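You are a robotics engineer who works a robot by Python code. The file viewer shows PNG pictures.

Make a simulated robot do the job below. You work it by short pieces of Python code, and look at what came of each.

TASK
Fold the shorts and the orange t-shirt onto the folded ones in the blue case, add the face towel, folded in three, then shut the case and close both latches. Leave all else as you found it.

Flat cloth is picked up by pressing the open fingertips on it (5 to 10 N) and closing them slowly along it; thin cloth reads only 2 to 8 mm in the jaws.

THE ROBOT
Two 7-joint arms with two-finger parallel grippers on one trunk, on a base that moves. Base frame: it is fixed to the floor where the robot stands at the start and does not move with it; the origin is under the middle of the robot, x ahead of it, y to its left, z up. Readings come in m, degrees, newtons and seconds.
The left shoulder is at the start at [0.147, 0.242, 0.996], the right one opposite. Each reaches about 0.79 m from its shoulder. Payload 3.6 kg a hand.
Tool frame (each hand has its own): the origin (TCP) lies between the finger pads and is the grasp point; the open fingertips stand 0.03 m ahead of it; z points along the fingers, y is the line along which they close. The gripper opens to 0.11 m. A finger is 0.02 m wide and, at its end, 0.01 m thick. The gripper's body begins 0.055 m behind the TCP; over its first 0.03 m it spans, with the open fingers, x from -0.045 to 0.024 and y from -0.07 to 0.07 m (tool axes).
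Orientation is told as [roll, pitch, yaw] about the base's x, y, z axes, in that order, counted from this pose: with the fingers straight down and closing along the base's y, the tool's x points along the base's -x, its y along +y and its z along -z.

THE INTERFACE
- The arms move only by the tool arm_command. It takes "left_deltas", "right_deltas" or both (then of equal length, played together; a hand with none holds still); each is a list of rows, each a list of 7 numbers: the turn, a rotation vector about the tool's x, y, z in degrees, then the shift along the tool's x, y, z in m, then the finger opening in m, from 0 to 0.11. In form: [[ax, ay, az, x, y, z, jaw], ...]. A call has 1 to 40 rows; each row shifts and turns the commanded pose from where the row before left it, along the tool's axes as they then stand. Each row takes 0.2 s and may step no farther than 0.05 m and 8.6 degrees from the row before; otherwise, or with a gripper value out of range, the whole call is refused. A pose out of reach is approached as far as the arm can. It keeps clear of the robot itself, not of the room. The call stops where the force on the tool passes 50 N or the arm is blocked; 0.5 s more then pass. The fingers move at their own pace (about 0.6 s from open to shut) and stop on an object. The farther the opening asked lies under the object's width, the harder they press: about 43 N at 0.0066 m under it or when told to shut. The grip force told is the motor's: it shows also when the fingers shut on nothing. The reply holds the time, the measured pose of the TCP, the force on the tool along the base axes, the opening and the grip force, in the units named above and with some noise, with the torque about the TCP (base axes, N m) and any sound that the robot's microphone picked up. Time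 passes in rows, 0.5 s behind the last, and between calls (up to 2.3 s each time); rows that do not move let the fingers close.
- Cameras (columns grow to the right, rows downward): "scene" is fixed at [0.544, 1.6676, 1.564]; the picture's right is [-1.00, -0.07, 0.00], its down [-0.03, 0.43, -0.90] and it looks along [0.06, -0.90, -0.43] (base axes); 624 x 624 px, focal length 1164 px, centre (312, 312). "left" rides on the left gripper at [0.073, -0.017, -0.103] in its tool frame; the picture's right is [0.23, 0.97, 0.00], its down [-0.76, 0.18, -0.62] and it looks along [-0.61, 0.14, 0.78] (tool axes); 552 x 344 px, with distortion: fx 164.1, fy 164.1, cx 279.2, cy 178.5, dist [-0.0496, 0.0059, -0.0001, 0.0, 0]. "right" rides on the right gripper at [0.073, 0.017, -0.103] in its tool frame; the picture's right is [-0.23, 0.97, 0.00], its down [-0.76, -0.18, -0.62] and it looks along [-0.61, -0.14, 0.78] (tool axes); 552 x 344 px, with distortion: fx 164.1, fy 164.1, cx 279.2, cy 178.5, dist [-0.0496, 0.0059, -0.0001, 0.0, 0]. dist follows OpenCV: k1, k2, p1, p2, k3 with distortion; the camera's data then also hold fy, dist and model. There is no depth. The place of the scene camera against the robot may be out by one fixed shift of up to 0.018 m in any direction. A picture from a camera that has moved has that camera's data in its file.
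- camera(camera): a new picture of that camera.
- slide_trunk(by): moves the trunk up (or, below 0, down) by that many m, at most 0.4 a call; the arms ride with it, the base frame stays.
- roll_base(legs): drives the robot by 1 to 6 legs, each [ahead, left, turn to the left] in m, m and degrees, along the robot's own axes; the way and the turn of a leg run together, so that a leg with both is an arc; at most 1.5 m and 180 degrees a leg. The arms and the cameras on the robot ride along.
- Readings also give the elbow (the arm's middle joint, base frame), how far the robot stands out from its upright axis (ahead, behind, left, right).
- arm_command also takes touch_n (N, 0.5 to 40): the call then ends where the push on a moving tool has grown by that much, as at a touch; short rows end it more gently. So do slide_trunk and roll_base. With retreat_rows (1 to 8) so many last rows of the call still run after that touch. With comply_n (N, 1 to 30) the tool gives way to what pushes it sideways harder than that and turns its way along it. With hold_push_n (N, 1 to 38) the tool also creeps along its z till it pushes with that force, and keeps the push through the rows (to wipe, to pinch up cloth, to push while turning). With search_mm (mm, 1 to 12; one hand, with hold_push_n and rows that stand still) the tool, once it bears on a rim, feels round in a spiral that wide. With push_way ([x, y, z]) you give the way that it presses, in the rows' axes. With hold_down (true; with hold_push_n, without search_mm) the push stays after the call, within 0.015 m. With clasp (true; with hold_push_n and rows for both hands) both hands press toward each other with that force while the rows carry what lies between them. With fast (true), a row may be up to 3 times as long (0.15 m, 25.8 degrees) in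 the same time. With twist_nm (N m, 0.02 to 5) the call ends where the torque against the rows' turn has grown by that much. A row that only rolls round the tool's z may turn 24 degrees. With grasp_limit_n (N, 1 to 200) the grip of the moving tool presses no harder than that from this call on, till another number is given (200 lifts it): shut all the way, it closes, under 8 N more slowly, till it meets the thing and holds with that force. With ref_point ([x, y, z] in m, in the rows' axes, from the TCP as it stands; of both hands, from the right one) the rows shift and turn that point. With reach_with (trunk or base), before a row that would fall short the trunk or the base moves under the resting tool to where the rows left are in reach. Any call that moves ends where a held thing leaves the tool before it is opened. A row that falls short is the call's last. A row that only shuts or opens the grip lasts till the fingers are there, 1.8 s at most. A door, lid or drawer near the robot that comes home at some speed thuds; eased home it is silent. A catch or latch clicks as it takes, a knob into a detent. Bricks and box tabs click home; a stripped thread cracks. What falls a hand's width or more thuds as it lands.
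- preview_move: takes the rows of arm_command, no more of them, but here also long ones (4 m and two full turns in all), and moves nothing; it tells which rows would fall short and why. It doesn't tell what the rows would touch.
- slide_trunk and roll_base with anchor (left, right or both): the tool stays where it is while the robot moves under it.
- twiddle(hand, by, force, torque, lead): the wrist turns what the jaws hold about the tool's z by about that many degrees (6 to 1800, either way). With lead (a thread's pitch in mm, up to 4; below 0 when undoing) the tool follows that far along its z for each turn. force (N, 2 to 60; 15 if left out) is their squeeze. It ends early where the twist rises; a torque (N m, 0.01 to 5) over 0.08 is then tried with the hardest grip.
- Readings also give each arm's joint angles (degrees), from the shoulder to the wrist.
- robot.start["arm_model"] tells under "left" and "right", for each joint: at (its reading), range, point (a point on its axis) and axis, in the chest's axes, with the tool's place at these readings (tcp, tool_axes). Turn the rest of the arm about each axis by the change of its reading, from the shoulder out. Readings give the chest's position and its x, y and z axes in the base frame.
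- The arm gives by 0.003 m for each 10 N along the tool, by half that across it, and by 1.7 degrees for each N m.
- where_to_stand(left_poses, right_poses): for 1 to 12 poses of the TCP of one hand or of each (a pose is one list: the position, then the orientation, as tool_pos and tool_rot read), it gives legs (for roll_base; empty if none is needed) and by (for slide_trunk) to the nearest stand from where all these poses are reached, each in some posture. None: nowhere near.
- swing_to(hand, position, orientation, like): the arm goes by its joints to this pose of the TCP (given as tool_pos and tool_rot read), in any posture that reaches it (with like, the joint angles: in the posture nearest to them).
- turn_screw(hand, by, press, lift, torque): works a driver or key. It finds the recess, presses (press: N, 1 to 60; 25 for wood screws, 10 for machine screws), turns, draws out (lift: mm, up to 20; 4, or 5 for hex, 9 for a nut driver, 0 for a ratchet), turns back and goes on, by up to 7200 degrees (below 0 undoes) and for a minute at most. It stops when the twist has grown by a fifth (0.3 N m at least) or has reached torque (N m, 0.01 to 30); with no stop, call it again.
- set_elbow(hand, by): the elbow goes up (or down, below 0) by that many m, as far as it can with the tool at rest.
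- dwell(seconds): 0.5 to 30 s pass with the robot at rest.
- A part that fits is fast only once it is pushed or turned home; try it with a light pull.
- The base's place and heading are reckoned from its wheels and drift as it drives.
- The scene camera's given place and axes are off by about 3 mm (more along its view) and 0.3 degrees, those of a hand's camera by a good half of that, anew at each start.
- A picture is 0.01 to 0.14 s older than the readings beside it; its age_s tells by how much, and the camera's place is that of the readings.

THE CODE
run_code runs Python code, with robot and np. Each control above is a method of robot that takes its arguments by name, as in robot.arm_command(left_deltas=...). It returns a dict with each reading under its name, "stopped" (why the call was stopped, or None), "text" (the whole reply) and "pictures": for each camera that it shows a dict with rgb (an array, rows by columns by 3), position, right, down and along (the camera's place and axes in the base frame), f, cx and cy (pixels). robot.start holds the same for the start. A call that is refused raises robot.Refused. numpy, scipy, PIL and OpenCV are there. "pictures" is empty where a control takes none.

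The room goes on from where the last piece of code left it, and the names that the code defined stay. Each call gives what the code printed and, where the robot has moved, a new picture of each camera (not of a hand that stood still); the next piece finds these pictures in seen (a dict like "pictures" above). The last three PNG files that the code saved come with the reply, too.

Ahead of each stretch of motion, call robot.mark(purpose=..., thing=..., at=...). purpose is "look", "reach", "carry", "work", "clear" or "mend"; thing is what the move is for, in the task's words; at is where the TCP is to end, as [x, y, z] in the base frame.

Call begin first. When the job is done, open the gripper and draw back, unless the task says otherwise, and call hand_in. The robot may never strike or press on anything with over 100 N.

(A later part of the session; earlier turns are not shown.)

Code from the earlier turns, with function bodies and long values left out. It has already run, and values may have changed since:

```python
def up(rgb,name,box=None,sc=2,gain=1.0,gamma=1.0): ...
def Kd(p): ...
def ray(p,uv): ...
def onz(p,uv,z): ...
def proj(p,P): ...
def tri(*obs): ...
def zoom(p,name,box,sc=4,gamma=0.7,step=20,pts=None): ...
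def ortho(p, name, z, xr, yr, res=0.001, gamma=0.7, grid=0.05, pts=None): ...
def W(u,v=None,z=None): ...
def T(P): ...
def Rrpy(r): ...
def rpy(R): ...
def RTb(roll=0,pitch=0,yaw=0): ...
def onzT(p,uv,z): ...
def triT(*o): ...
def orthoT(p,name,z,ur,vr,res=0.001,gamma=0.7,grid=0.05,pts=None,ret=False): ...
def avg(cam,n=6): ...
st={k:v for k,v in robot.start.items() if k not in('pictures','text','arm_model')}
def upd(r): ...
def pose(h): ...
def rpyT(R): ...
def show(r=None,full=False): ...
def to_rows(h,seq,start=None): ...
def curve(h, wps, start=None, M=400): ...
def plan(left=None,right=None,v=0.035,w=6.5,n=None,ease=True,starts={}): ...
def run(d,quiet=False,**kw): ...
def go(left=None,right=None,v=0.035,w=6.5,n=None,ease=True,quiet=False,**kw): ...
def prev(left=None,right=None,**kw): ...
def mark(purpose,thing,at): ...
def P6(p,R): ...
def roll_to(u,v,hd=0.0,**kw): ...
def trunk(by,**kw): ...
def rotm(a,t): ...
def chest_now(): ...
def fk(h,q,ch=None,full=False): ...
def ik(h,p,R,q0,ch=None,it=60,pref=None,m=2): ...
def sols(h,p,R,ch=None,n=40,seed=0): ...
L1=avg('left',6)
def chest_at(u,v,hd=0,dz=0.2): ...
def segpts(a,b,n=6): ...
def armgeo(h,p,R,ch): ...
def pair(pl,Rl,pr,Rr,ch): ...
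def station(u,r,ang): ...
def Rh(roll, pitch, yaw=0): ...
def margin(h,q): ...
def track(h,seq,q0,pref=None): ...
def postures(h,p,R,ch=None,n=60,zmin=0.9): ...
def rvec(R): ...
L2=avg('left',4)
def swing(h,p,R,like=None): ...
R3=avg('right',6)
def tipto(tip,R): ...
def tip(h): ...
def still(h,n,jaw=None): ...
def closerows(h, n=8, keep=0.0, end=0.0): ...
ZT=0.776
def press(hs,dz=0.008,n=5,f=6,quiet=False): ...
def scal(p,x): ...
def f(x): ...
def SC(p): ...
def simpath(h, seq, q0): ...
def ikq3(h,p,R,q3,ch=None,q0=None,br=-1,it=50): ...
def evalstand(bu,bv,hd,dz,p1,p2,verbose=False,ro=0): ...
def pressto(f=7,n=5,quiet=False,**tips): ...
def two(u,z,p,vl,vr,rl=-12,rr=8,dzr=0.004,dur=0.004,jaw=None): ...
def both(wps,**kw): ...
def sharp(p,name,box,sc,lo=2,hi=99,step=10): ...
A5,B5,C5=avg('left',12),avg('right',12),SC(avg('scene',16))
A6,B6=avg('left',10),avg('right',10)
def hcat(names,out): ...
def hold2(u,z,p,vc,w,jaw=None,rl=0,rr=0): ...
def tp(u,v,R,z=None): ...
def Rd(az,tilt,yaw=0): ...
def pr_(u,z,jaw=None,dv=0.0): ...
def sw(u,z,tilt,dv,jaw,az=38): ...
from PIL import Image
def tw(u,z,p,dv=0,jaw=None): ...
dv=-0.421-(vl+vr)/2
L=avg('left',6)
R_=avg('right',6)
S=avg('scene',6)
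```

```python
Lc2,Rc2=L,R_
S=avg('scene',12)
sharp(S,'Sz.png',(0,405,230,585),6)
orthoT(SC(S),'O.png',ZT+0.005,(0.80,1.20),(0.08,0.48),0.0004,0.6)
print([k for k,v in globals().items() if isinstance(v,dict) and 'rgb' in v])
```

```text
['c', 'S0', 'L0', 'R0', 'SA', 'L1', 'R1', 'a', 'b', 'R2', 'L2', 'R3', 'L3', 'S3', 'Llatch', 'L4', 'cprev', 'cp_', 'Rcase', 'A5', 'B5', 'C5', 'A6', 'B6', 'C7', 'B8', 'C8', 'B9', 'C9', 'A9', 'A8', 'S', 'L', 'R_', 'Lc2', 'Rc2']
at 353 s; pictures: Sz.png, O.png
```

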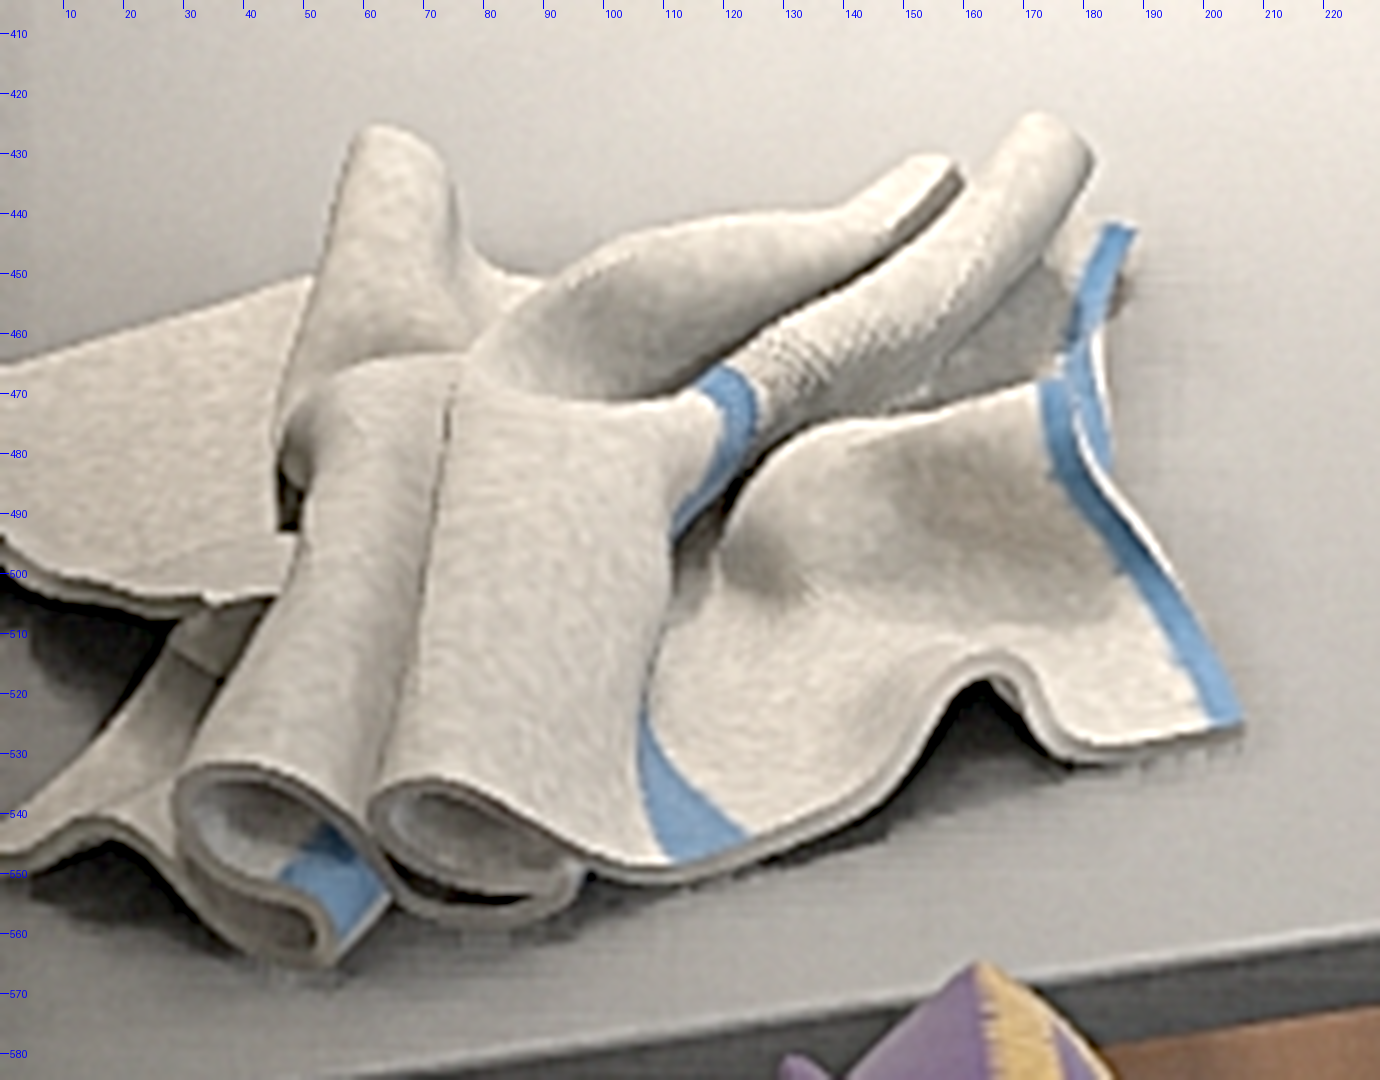

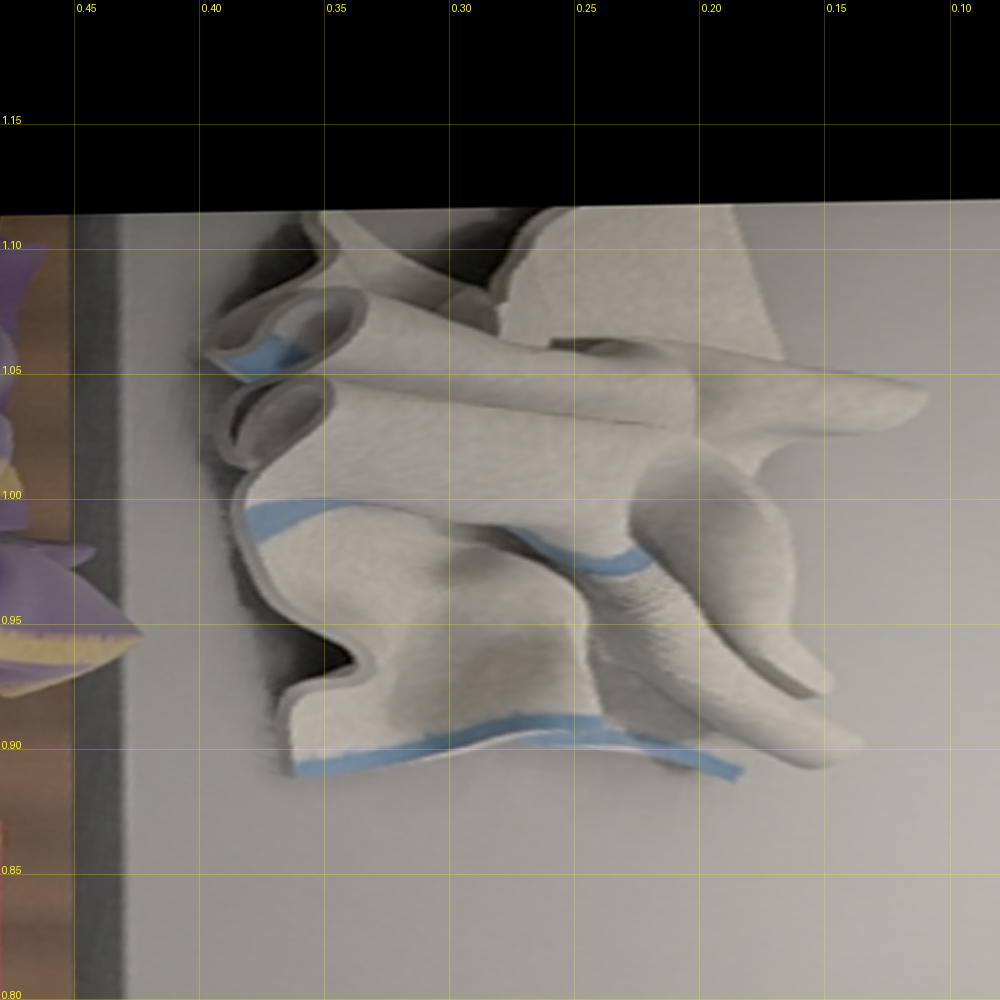

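```python
for k in ['L0','R0','L1','R1','L2','R2','L3','R3','L4','Llatch','A5','B5','A6','B6','A8','B8','A9','B9','Lc2']:
    p=globals()[k]; print(k,T(p['position']).round(2),T(p['along']).round(2),p['rgb'].shape)
```

```text
L0 [0.4  0.32 1.06] [ 0.62 -0.04 -0.78] (344, 552, 3)
R0 [ 0.27 -0.06  1.13] [ 0.54 -0.31 -0.78] (344, 552, 3)
L1 [0.46 0.31 1.27] [ 0.6   0.13 -0.79] (344, 552, 3)
R1 [ 0.44 -0.08  1.33] [ 0.6  -0.15 -0.78] (344, 552, 3)
L2 [0.21 0.26 1.27] [ 0.36  0.5  -0.79] (344, 552, 3)
R2 [ 0.46 -0.05  1.33] [ 0.55  0.29 -0.78] (344, 552, 3)
L3 [0.53 0.1  1.09] [ 0.61  0.14 -0.78] (344, 552, 3)
R3 [0.78 0.06 1.07] [ 0.74 -0.15 -0.66] (344, 552, 3)
L4 [ 0.45 -0.02  1.33] [ 0.61  0.14 -0.78] (344, 552, 3)
Llatch [ 0.51 -0.27  0.93] [ 0.61  0.04 -0.79] (344, 552, 3)
A5 [0.64 0.41 1.16] [ 0.53 -0.6  -0.59] (344, 552, 3)
B5 [0.76 0.09 1.17] [ 0.05  0.76 -0.65] (344, 552, 3)
A6 [0.54 0.38 1.02] [ 0.61  0.14 -0.78] (344, 552, 3)
B6 [0.85 0.18 1.02] [-0.6   0.27 -0.75] (344, 552, 3)
A8 [0.6 0.1 0.9] [ 0.81 -0.45 -0.38] (344, 552, 3)
B8 [ 0.6  -0.15  0.9 ] [ 0.81  0.45 -0.38] (344, 552, 3)
A9 [0.73 0.2  1.22] [ 0.25 -0.61 -0.75] (344, 552, 3)
B9 [ 0.73 -0.22  1.22] [ 0.25  0.61 -0.75] (344, 552, 3)
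Lc2 [ 0.73 -0.26  1.1 ] [ 0.25 -0.75 -0.61] (344, 552, 3)
at 353 s; pictures: none, as the robot has not moved
```

```python
orthoT(L2,'a.png',0.0,(-0.3,1.0),(-0.2,1.1),0.002,0.6,grid=0.1); orthoT(L1,'b.png',0.0,(-0.3,1.0),(-0.2,1.1),0.002,0.6,grid=0.1); hcat(['a.png','b.png'],'F.png')
orthoT(R3,'a.png',ZT+0.005,(0.80,1.20),(0.08,0.48),0.0006,0.9); orthoT(A6,'b.png',ZT+0.005,(0.80,1.20),(0.08,0.48),0.0006,0.6); orthoT(B5,'c.png',ZT+0.005,(0.80,1.20),(0.08,0.48),0.0006,0.9); hcat(['a.png','b.png','c.png'],'O.png')
Image.fromarray((np.clip(L2['rgb']/255,0,1)**0.6*255).astype(np.uint8)).resize((1104,688),Image.LANCZOS).save('L2.png')
```

```text
at 353 s; pictures: F.png, L2.png
```

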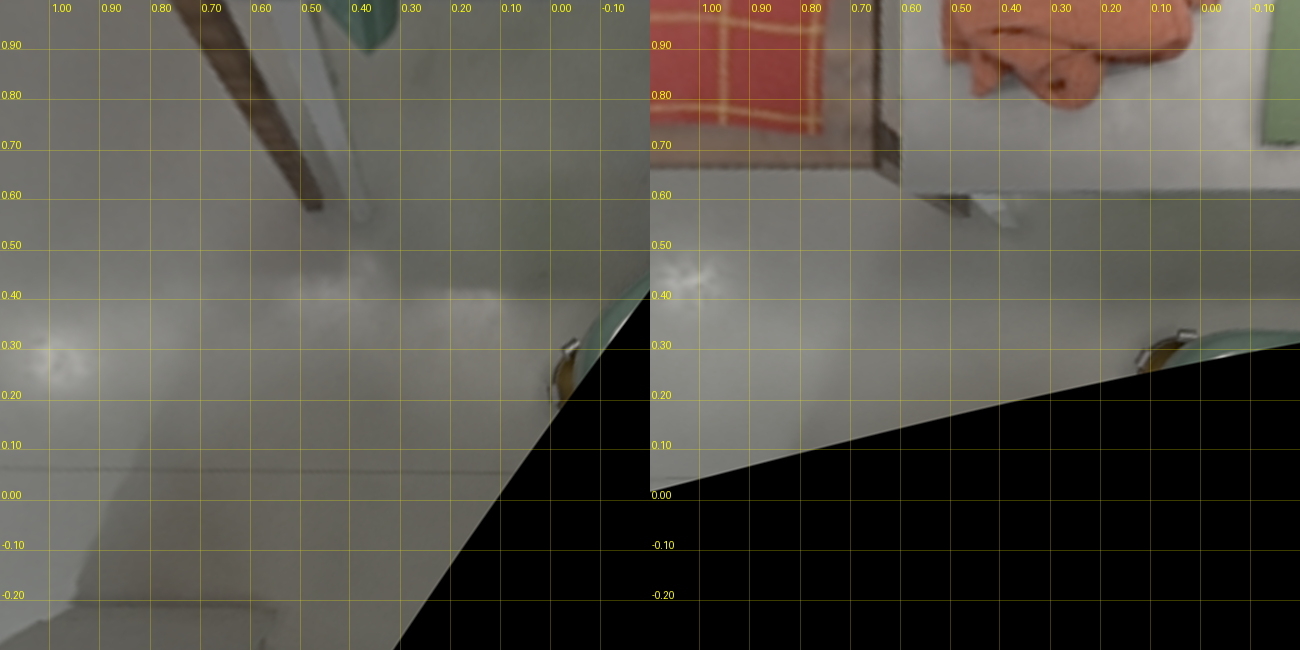

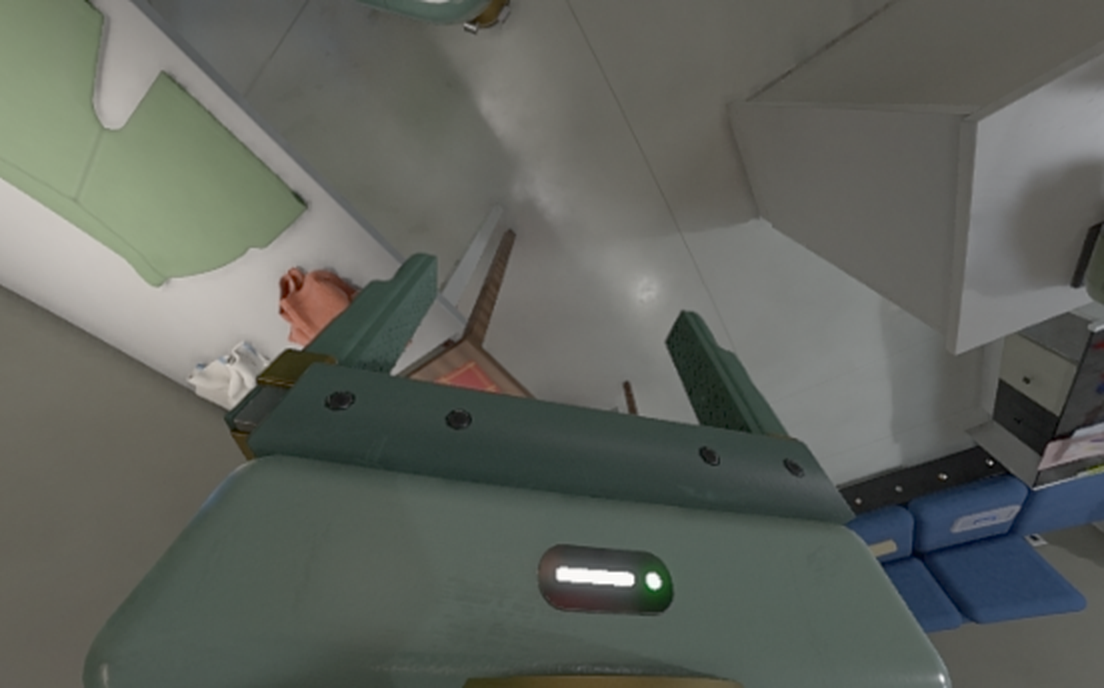

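```python
orthoT(R3,'a.png',ZT+0.005,(0.80,1.20),(0.08,0.48),0.0006,0.9); orthoT(A6,'b.png',ZT+0.005,(0.80,1.20),(0.08,0.48),0.0006,0.6); orthoT(B5,'c.png',ZT+0.005,(0.80,1.20),(0.08,0.48),0.0006,0.9); hcat(['a.png','b.png','c.png'],'O2.png')
```

```text
at 353 s; pictures: none, as the robot has not moved
```

```python
orthoT(R3,'a.png',ZT+0.005,(0.80,1.20),(0.10,0.46),0.0006,0.9); orthoT(A6,'b.png',ZT+0.005,(0.80,1.20),(0.10,0.46),0.0006,0.6); orthoT(B5,'c.png',ZT+0.005,(0.80,1.20),(0.10,0.46),0.0006,0.9); hcat(['a.png','b.png','c.png'],'O2.png')
```

```text
at 353 s; pictures: O2.png
```

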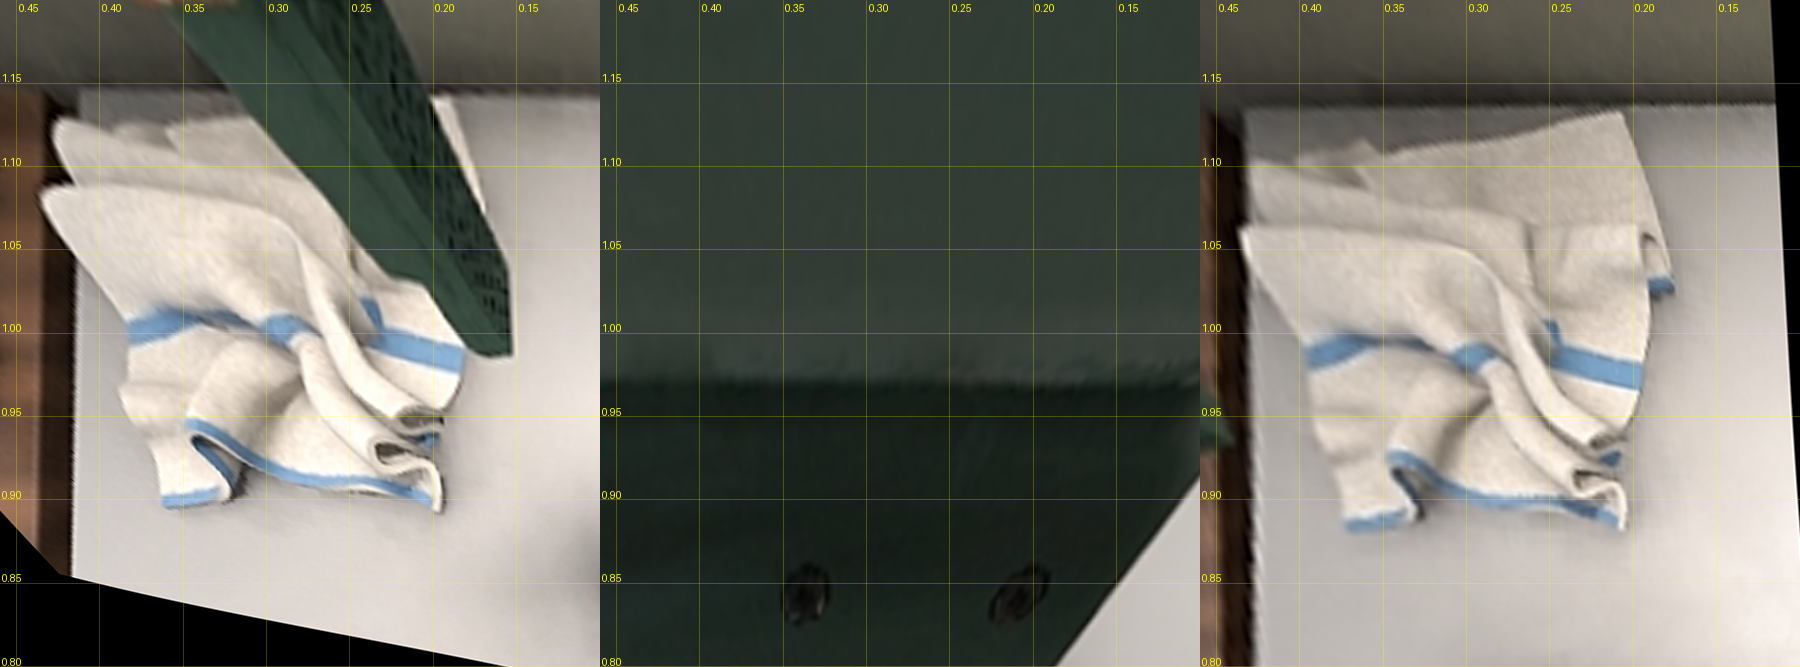

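```python
def seq_towel(vc=0.14,w=0.19):
    out=[]
    Rl=Rh(-12,-5,-90);Rr=Rh(8,-5,90)
    out.append(((tipto([0.88,0.345,0.90],Rl),Rl),(tipto([0.88,0.215,0.90],Rr),Rr)))
    out.append(((tipto([0.905,0.345,0.778],Rl),Rl),(tipto([0.905,0.22,0.78],Rr),Rr)))
    for u,z,p,c_ in [(0.86,0.90,-15,0.27),(0.85,1.05,-30,0.24),(0.87,1.18,-40,0.2),(0.90,1.28,-45,vc),(0.92,1.23,-45,vc),(0.80,1.10,-35,vc),(0.66,0.96,-15,vc),(0.63,0.93,-5,vc),(0.70,0.87,5,vc),(0.77,0.81,15,vc),(0.92,0.778,4,vc),(0.85,0.90,-5,vc),(0.72,0.88,-20,vc),(0.645,0.81,-25,vc),(0.65,0.78,-4,vc)]:
        a,b=hold2(u,z,p,c_,w,rl=-8,rr=6); out.append((a[:2],b[:2]))
    return out
for (bu,bv,hd,dz) in [(0.33,0.04,15,0.15),(0.33,0.04,22,0.15),(0.345,0.03,18,0.15),(0.345,0.03,18,0.2),(0.31,0.08,15,0.1),(0.345,0.03,18,0.12)]:
    ch=chest_at(bu,bv,hd,dz); print('stand',bu,bv,hd,dz, 'leg',round(np.hypot(0.56-bu,0.37-bv),3))
    for k,h in enumerate(('left','right')):
        o=simpath(h,[(x[k][0],x[k][1],ch) for x in seq_towel()],st[h+'_joint angles'])
        print('  ',h,'err',[int(x[1]*1000) for x in o],'marg',[round(margin(h,x[0])) for x in o],'q4',[round(x[0][3]) for x in o[:2]])
```

```text
stand 0.33 0.04 15 0.15 leg 0.402
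   left err [0, 0, 0, 0, 0, 0, 0, 0, 0, 0, 0, 0, 0, 87, 221, 274, 206] marg [44, 43, 53, 37, 43, 44, 45, 23, 2, 4, 29, 37, 9, 2, 2, 2, 2] q4 [73, 52]
   right err [0, 0, 0, 0, 0, 0, 0, 0, 14, 12, 0, 0, 0, 0, 0, 0, 0] marg [28, 22, 36, 37, 31, 26, 28, 14, 2, 2, 16, 41, 47, 37, 5, 2, 11] q4 [71, 52]
stand 0.33 0.04 22 0.15 leg 0.402
   left err [0, 0, 0, 0, 0, 0, 0, 0, 0, 0, 0, 0, 34, 67, 200, 253, 185] marg [39, 25, 51, 45, 49, 34, 35, 30, 9, 11, 37, 32, 2, 2, 2, 2, 2] q4 [60, 31]
   right err [0, 0, 0, 0, 0, 0, 0, 0, 35, 33, 0, 0, 0, 0, 13, 17, 0] marg [40, 35, 44, 30, 29, 22, 25, 8, 2, 2, 9, 33, 56, 29, 2, 2, 5] q4 [82, 66]
stand 0.345 0.03 18 0.15 leg 0.402
   left err [0, 0, 0, 0, 0, 0, 0, 0, 0, 0, 0, 0, 0, 0, 0, 5, 0] marg [44, 41, 53, 37, 42, 43, 44, 23, 2, 3, 29, 37, 12, 43, 12, 2, 17] q4 [73, 52]
   right err [0, 0, 0, 0, 0, 0, 0, 0, 22, 20, 0, 0, 0, 0, 0, 3, 0] marg [32, 27, 39, 34, 30, 23, 26, 11, 2, 2, 12, 36, 52, 32, 2, 2, 8] q4 [77, 60]
stand 0.345 0.03 18 0.2 leg 0.402
   left err [0, 0, 0, 0, 0, 0, 0, 0, 0, 0, 0, 0, 32, 71, 202, 248, 178] marg [46, 22, 58, 40, 42, 45, 45, 23, 6, 8, 36, 38, 2, 2, 2, 2, 2] q4 [62, 24]
   right err [0, 0, 0, 0, 0, 0, 0, 0, 11, 6, 0, 0, 0, 0, 0, 0, 0] marg [29, 20, 38, 36, 32, 27, 30, 10, 2, 2, 19, 45, 47, 38, 9, 10, 17] q4 [68, 42]
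stand 0.31 0.08 15 0.1 leg 0.383
   left err [0, 0, 0, 0, 0, 0, 0, 0, 0, 0, 0, 0, 0, 0, 0, 14, 0] marg [40, 42, 51, 39, 44, 34, 36, 30, 7, 7, 30, 31, 13, 39, 13, 2, 15] q4 [75, 61]
   right err [0, 0, 0, 0, 0, 0, 0, 0, 31, 33, 0, 0, 0, 0, 19, 48, 9] marg [37, 33, 44, 33, 29, 22, 25, 14, 2, 2, 9, 33, 47, 32, 2, 2, 2] q4 [81, 69]
stand 0.345 0.03 18 0.12 leg 0.402
   left err [0, 0, 0, 0, 0, 0, 0, 0, 4, 2, 0, 0, 0, 0, 0, 27, 0] marg [41, 45, 49, 36, 44, 38, 43, 23, 2, 2, 25, 34, 22, 45, 9, 2, 12] q4 [77, 62]
   right err [0, 0, 0, 0, 0, 0, 0, 0, 24, 25, 0, 0, 0, 0, 12, 20, 0] marg [33, 30, 40, 33, 28, 21, 23, 12, 2, 2, 8, 31, 52, 28, 2, 2, 3] q4 [81, 68]
at 353 s; pictures: none, as the robot has not moved
```

```python
mark('reach','face towel',[0.90,0.345,0.81])
r=roll_to(0.345,0.03,18)
r=trunk(-0.145)
L=avg('left',6); R_=avg('right',6); S=avg('scene',4)
orthoT(L,'a.png',ZT+0.005,(0.80,1.20),(0.10,0.46),0.0006,0.6); orthoT(R_,'b.png',ZT+0.005,(0.80,1.20),(0.10,0.46),0.0006,0.9); hcat(['a.png','b.png'],'O2.png')
print(proj(SC(S),np.array([W(tip('left')),W(tip('right'))])))
```

```text
L [0.7575 0.1265 1.0188] [  8.1 -11.9 -73.2] F [0.2 0.3 0. ] gap 0.0607 gf 0.0 elb [0.59 0.41 1.23] q [82, 15, -94, 99, 96, -86, 23]
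R [ 8.0970e-01 -5.0000e-04  1.0235e+00] [ -7.9  -7.7 107.2] F [0.1 0.6 0.5] gap 0.0605 gf 0.0 elb [ 0.73 -0.32  1.21] q [72, 45, -80, 113, 99, -97, 6]
base [0.346 0.031] 17.2 chest [0.366 0.037 1.299] out [0.49, 0.29, 0.35, 0.51] t 355.4
L [0.7569 0.126  0.8747] [  8.2 -11.8 -73.2] F [ 0.1 -0.1  0.3] gap 0.0607 gf 0.1 elb [0.63 0.43 1.1 ] q [91, 15, -98, 108, 94, -86, 31]
R [ 0.8083 -0.002   0.8794] [ -7.9  -7.7 107.2] F [-0.   0.3  0.5] gap 0.0605 gf 0.0 elb [ 0.76 -0.32  1.07] q [78, 49, -82, 122, 98, -97, 12]
base [0.346 0.031] 17.2 chest [0.404 0.048 1.155] out [0.49, 0.29, 0.35, 0.52] t 357.7
travel [-0.267, 0.496]
[[275.35853604 363.3239551 ]
 [224.62752437 324.61500877]]
at 358 s; pictures: scene, right, left, O2.png
```

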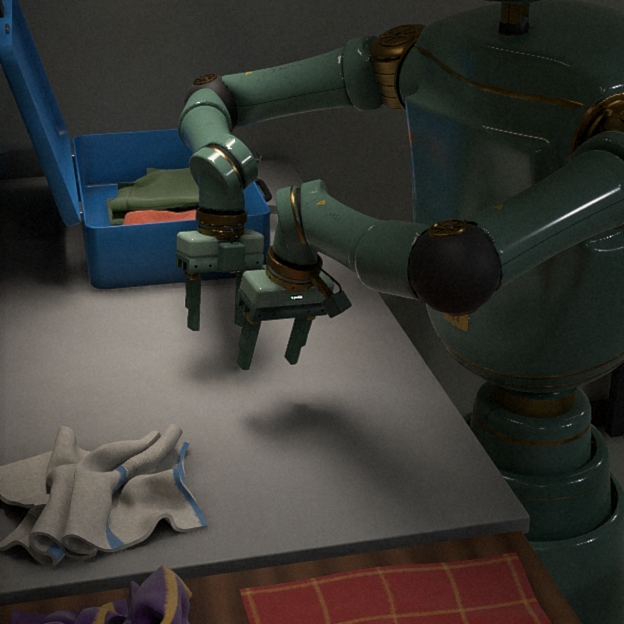

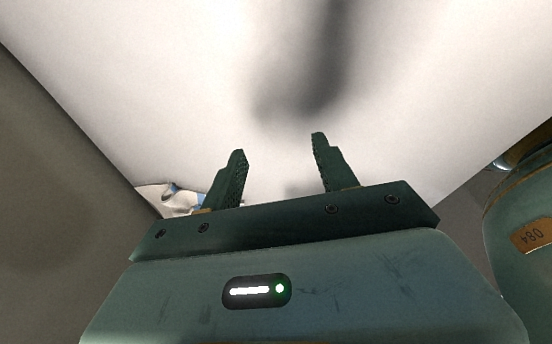

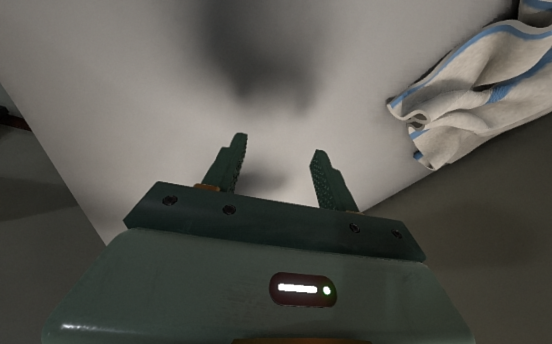

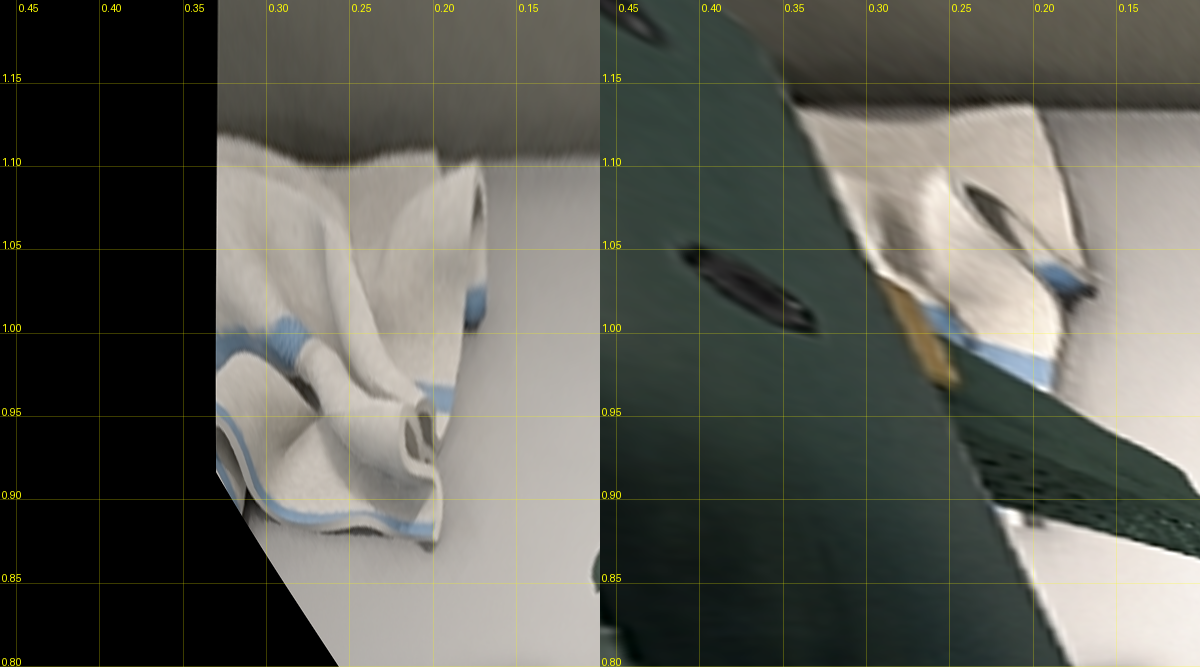

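```python
Lt0=L
sharp(L,'Lz.png',(370,0,552,190),5)
Rl=Rh(-12,-6,-90);Rr=Rh(8,-6,90)
r=both([((tipto([0.82,0.26,0.875],Rl),Rh(-12,-7,-82),0.05),(tipto([0.845,0.125,0.877],Rr),Rh(8,-7,98),0.05)),((tipto([0.875,0.345,0.86],Rl),Rl,0.045),(tipto([0.882,0.212,0.864],Rr),Rr,0.045))])
L=avg('left',6); R_=avg('right',6); S=avg('scene',6)
sharp(L,'a.png',(220,20,460,210),3.7); sharp(R_,'b.png',(100,20,340,210),3.7,hi=99.9); hcat(['a.png','b.png'],'LRz.png')
orthoT(L,'a.png',ZT+0.004,(0.82,1.02),(0.15,0.42),0.0003,0.6,grid=0.02); orthoT(R_,'b.png',ZT+0.008,(0.82,1.02),(0.15,0.42),0.0003,0.9,grid=0.02); hcat(['a.png','b.png'],'O2.png')
```

```text
10 rows: every row is in reach
  | left joints allow a turn about the tool's z of: [140.0, -240.0]
  | right joints allow a turn about the tool's z of: [150.0, -190.0]
L [0.8727 0.3515 0.8876] [  5.8 -12.  -90. ] F [-0.2 -0.   0.2] gap 0.0467 gf 0.0 elb [0.58 0.49 1.09] q [88, 30, -84, 73, 116, -91, -38]
R [0.8801 0.2088 0.8925] [-5.9 -7.9 90.1] F [0.1 0.1 0.4] gap 0.0451 gf 0.1 elb [ 0.79 -0.1   1.08] q [87, 7, -83, 72, 101, -99, 22]
base [0.346 0.031] 17.1 chest [0.405 0.049 1.155] out [0.66, 0.29, 0.44, 0.32] t 360.3
at 360 s; pictures: scene, right, left, Lz.png, LRz.png, O2.png
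```

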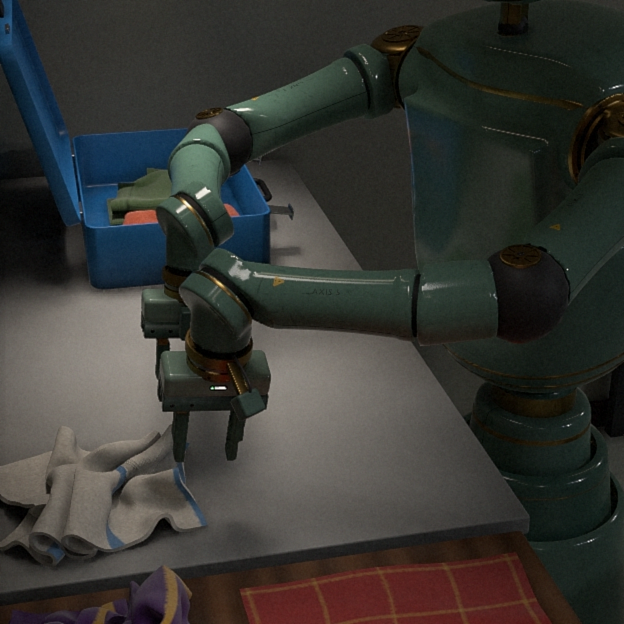

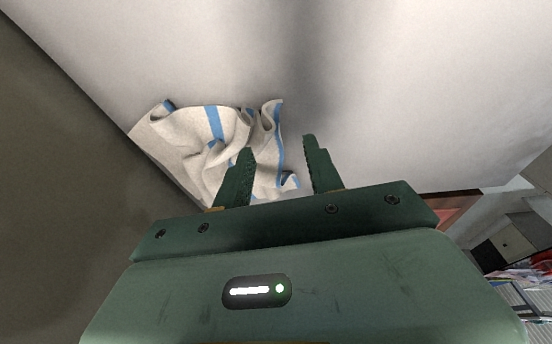

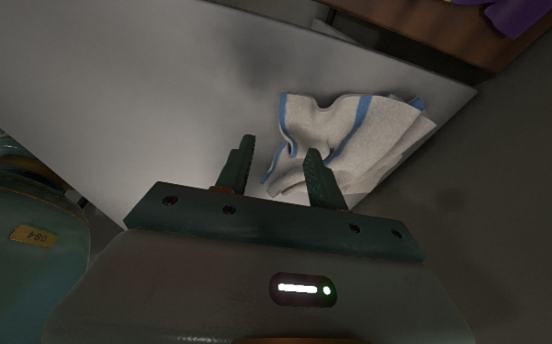

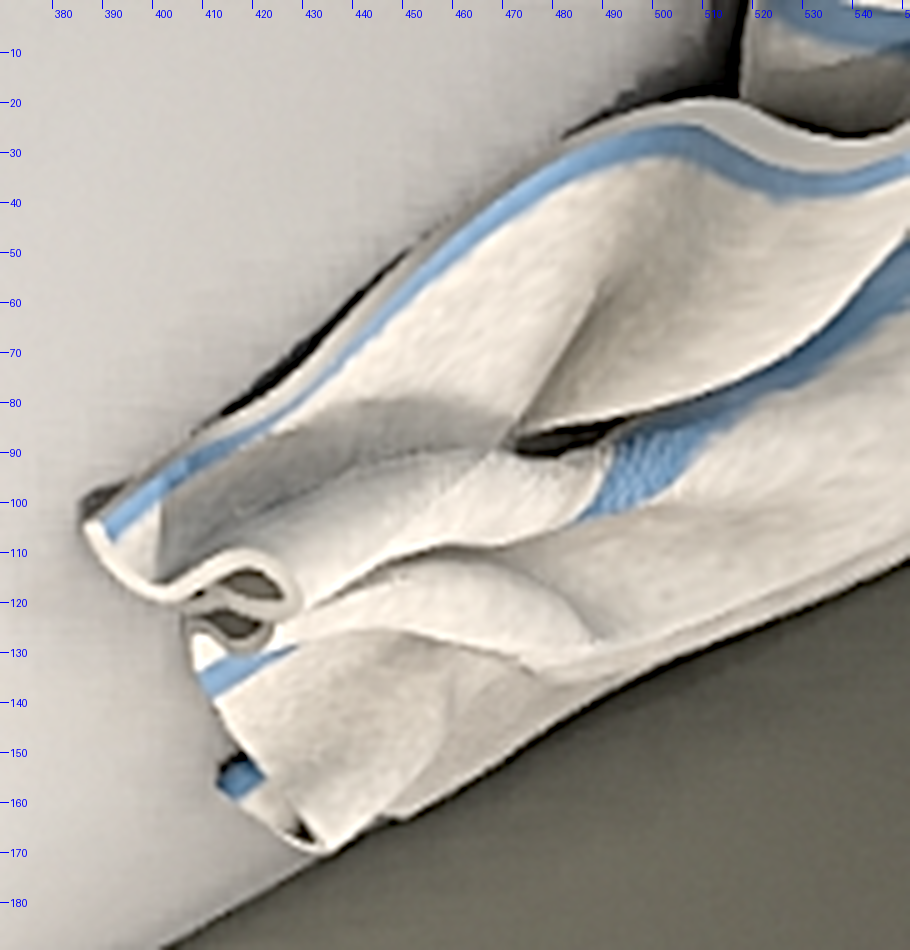

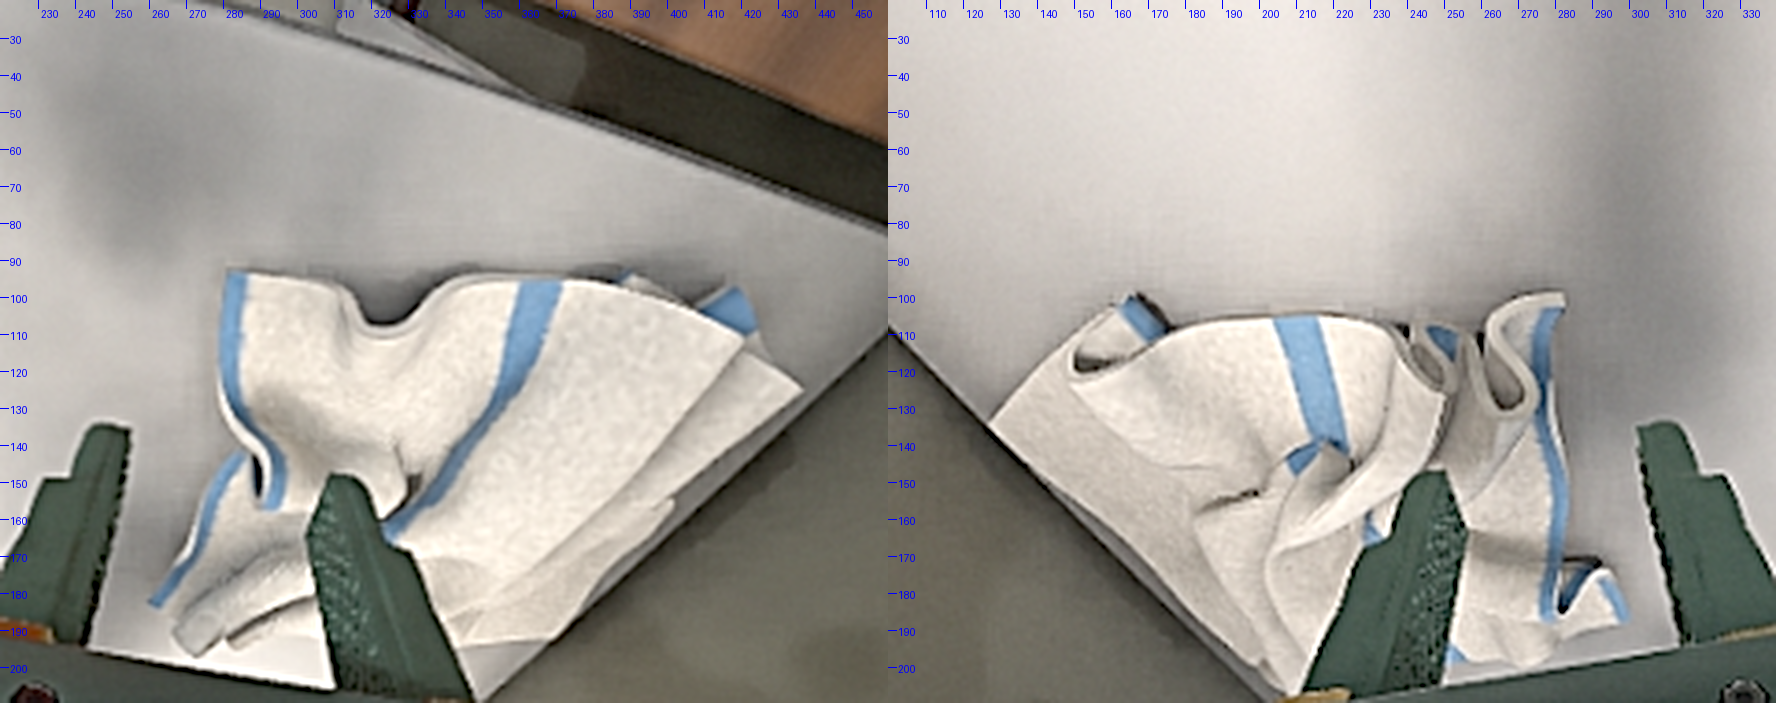

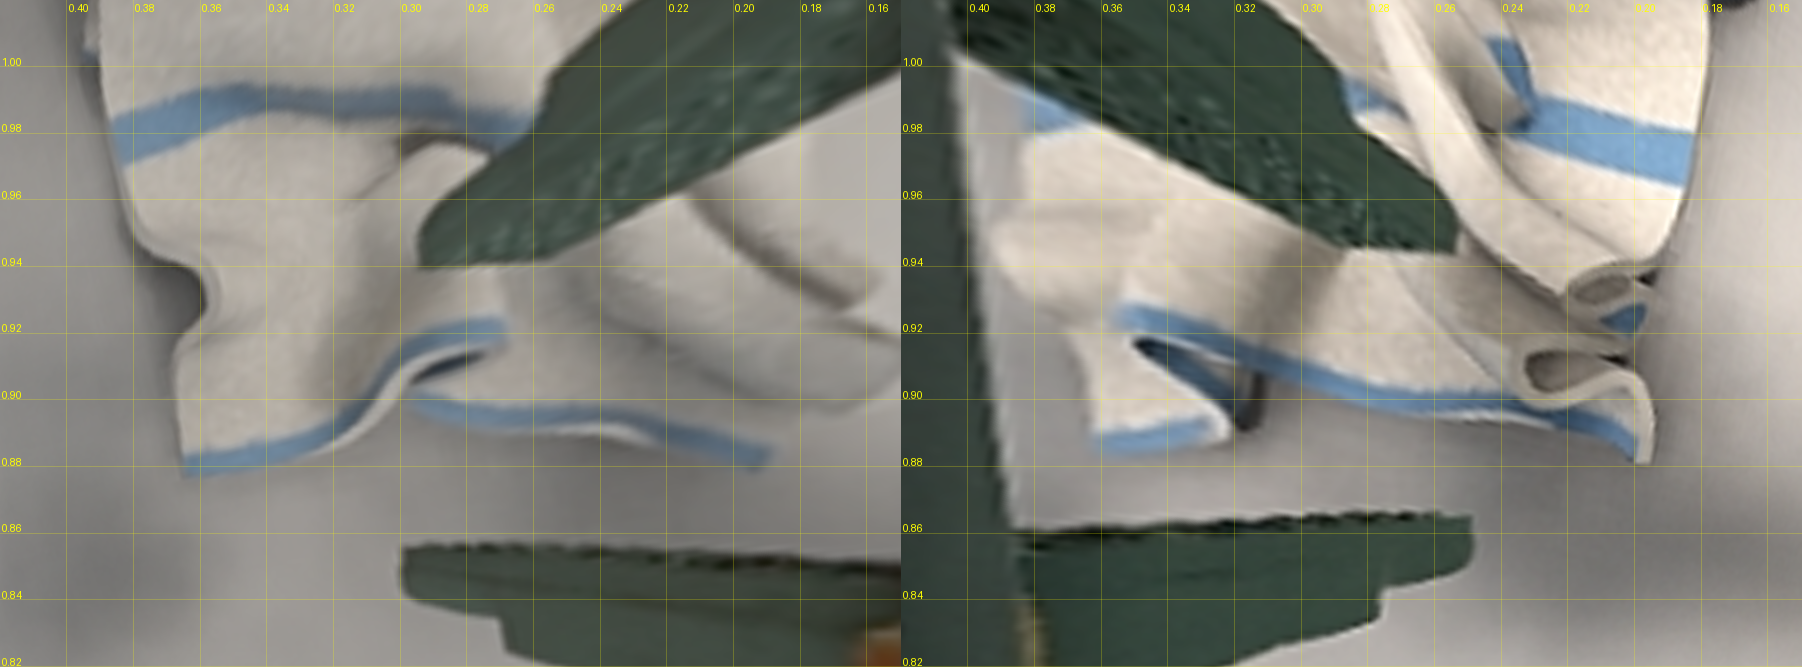

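```python
Rl=Rh(-5,-2,-90)
a=dict(left=[(tipto([0.885,0.349,0.815],Rl),Rl,0.038),(tipto([0.886,0.349,0.788],Rl),Rl,0.038)])
r=prev(**a,v=0.025)
if 'fall short' not in r['text']:
    mark('reach','face towel',[0.886,0.351,0.81])
    go(**a,v=0.025)
    L=avg('left',4); sharp(L,'Lz.png',(200,60,380,200),6)
```

```text
5 rows: every row is in reach
  | left joints allow a turn about the tool's z of: [130.0, -230.0]
L [0.8851 0.3518 0.8175] [  2.1  -5.3 -90.1] F [ 0.2 -0.1  0.1] gap 0.0377 gf 0.1 elb [0.61 0.45 1.07] q [84, 21, -87, 59, 109, -90, -42]
R [0.8802 0.2086 0.8924] [-5.9 -7.9 90.1] F [-0.1  0.1  0.3] gap 0.0451 gf 0.0 elb [ 0.79 -0.1   1.08] q [87, 7, -83, 73, 101, -99, 22]
base [0.346 0.031] 17.1 chest [0.405 0.049 1.155] out [0.68, 0.29, 0.39, 0.32] t 361.7
at 362 s; pictures: scene, left, Lz.png
```

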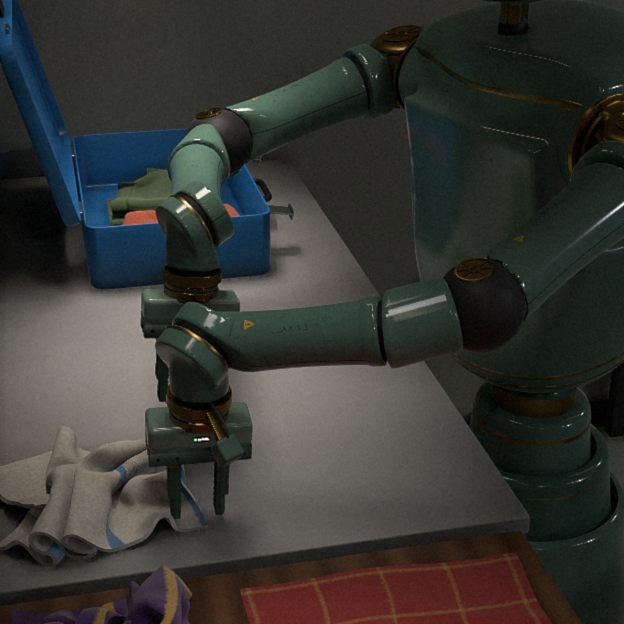

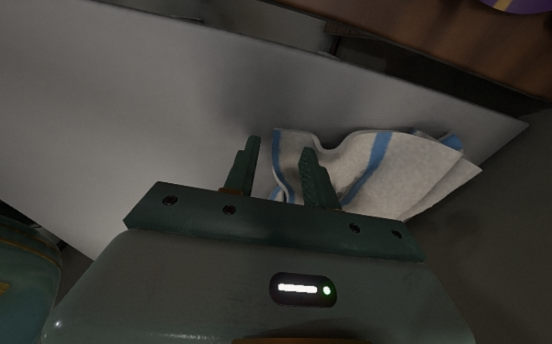

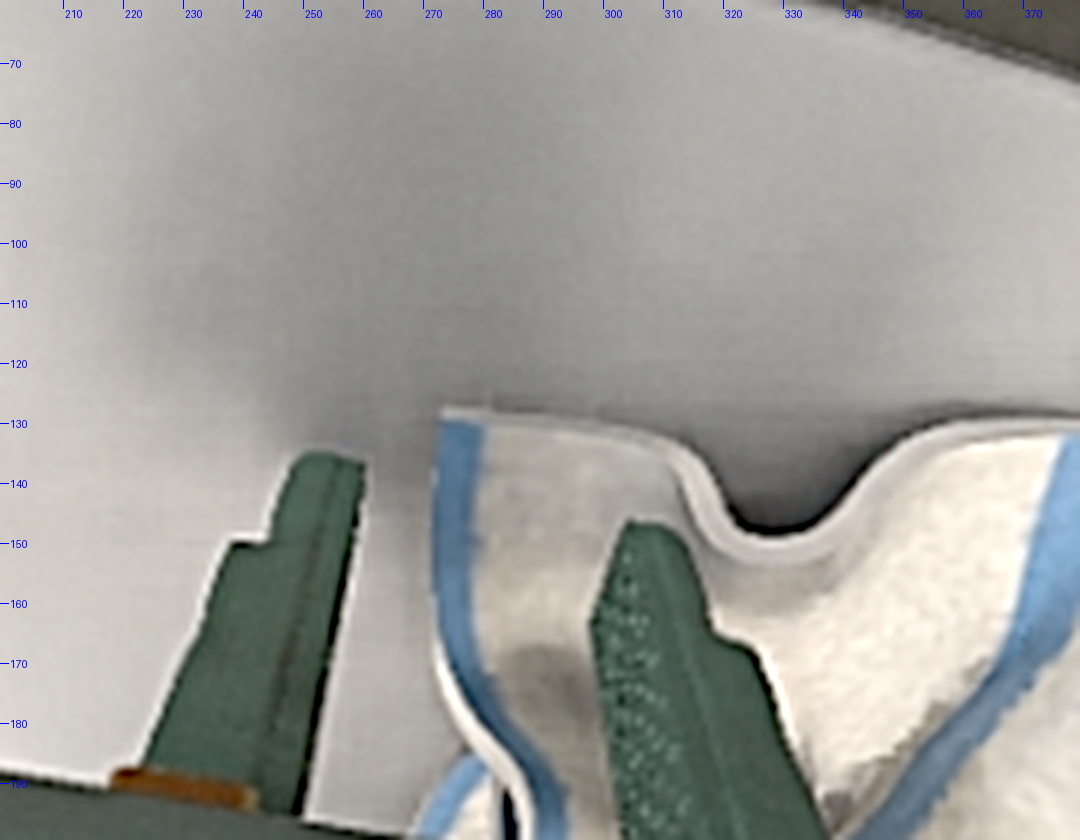

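```python
mark('work','face towel',[0.90,0.35,0.808])
r=press(['left'],dz=0.008,n=4,f=6)
r=run({'left_deltas':closerows('left',8,0.8)},hold_push_n=6)
L=avg('left',4); sharp(L,'Lz.png',(200,60,380,200),6); S=avg('scene',4); sharp(S,'Sz.png',(90,420,260,570),6)
print(tip('left'))
```

```text
| left joints allow a turn about the tool's z of: [130.0, -220.0]
L [0.886  0.3503 0.8054] [  2.3  -5.1 -90. ] F [-0.9 -0.   6.3] gap 0.0377 gf 0.1 elb [0.61 0.44 1.06] q [82, 20, -87, 57, 108, -88, -43]
R [0.8798 0.2084 0.8924] [-5.9 -7.9 90.1] F [0.2 0.2 0.1] gap 0.0451 gf 0.0 elb [ 0.79 -0.1   1.08] q [87, 7, -83, 73, 101, -99, 22]
base [0.346 0.031] 17.1 chest [0.404 0.049 1.155] out [0.68, 0.29, 0.39, 0.32] t 363.1
tips [array([0.8872, 0.3476, 0.7755])]
  | left joints allow a turn about the tool's z of: [120.0, -240.0]
L [0.9008 0.35   0.8061] [  2.4  -5.2 -90. ] F [-1.1  0.1  5.2] gap 0.0039 gf 42.9 elb [0.62 0.43 1.06] q [82, 16, -86, 50, 108, -89, -47]
R [0.8798 0.2085 0.8926] [-6.  -7.9 90.1] F [0.  0.1 0.4] gap 0.0451 gf 0.1 elb [ 0.79 -0.1   1.08] q [87, 7, -83, 73, 101, -99, 22]
base [0.346 0.031] 17.2 chest [0.404 0.049 1.155] out [0.69, 0.29, 0.37, 0.32] t 365.3
[0.90202895 0.34729867 0.77624967]
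at 365 s; pictures: scene, left, Lz.png, Sz.png
```

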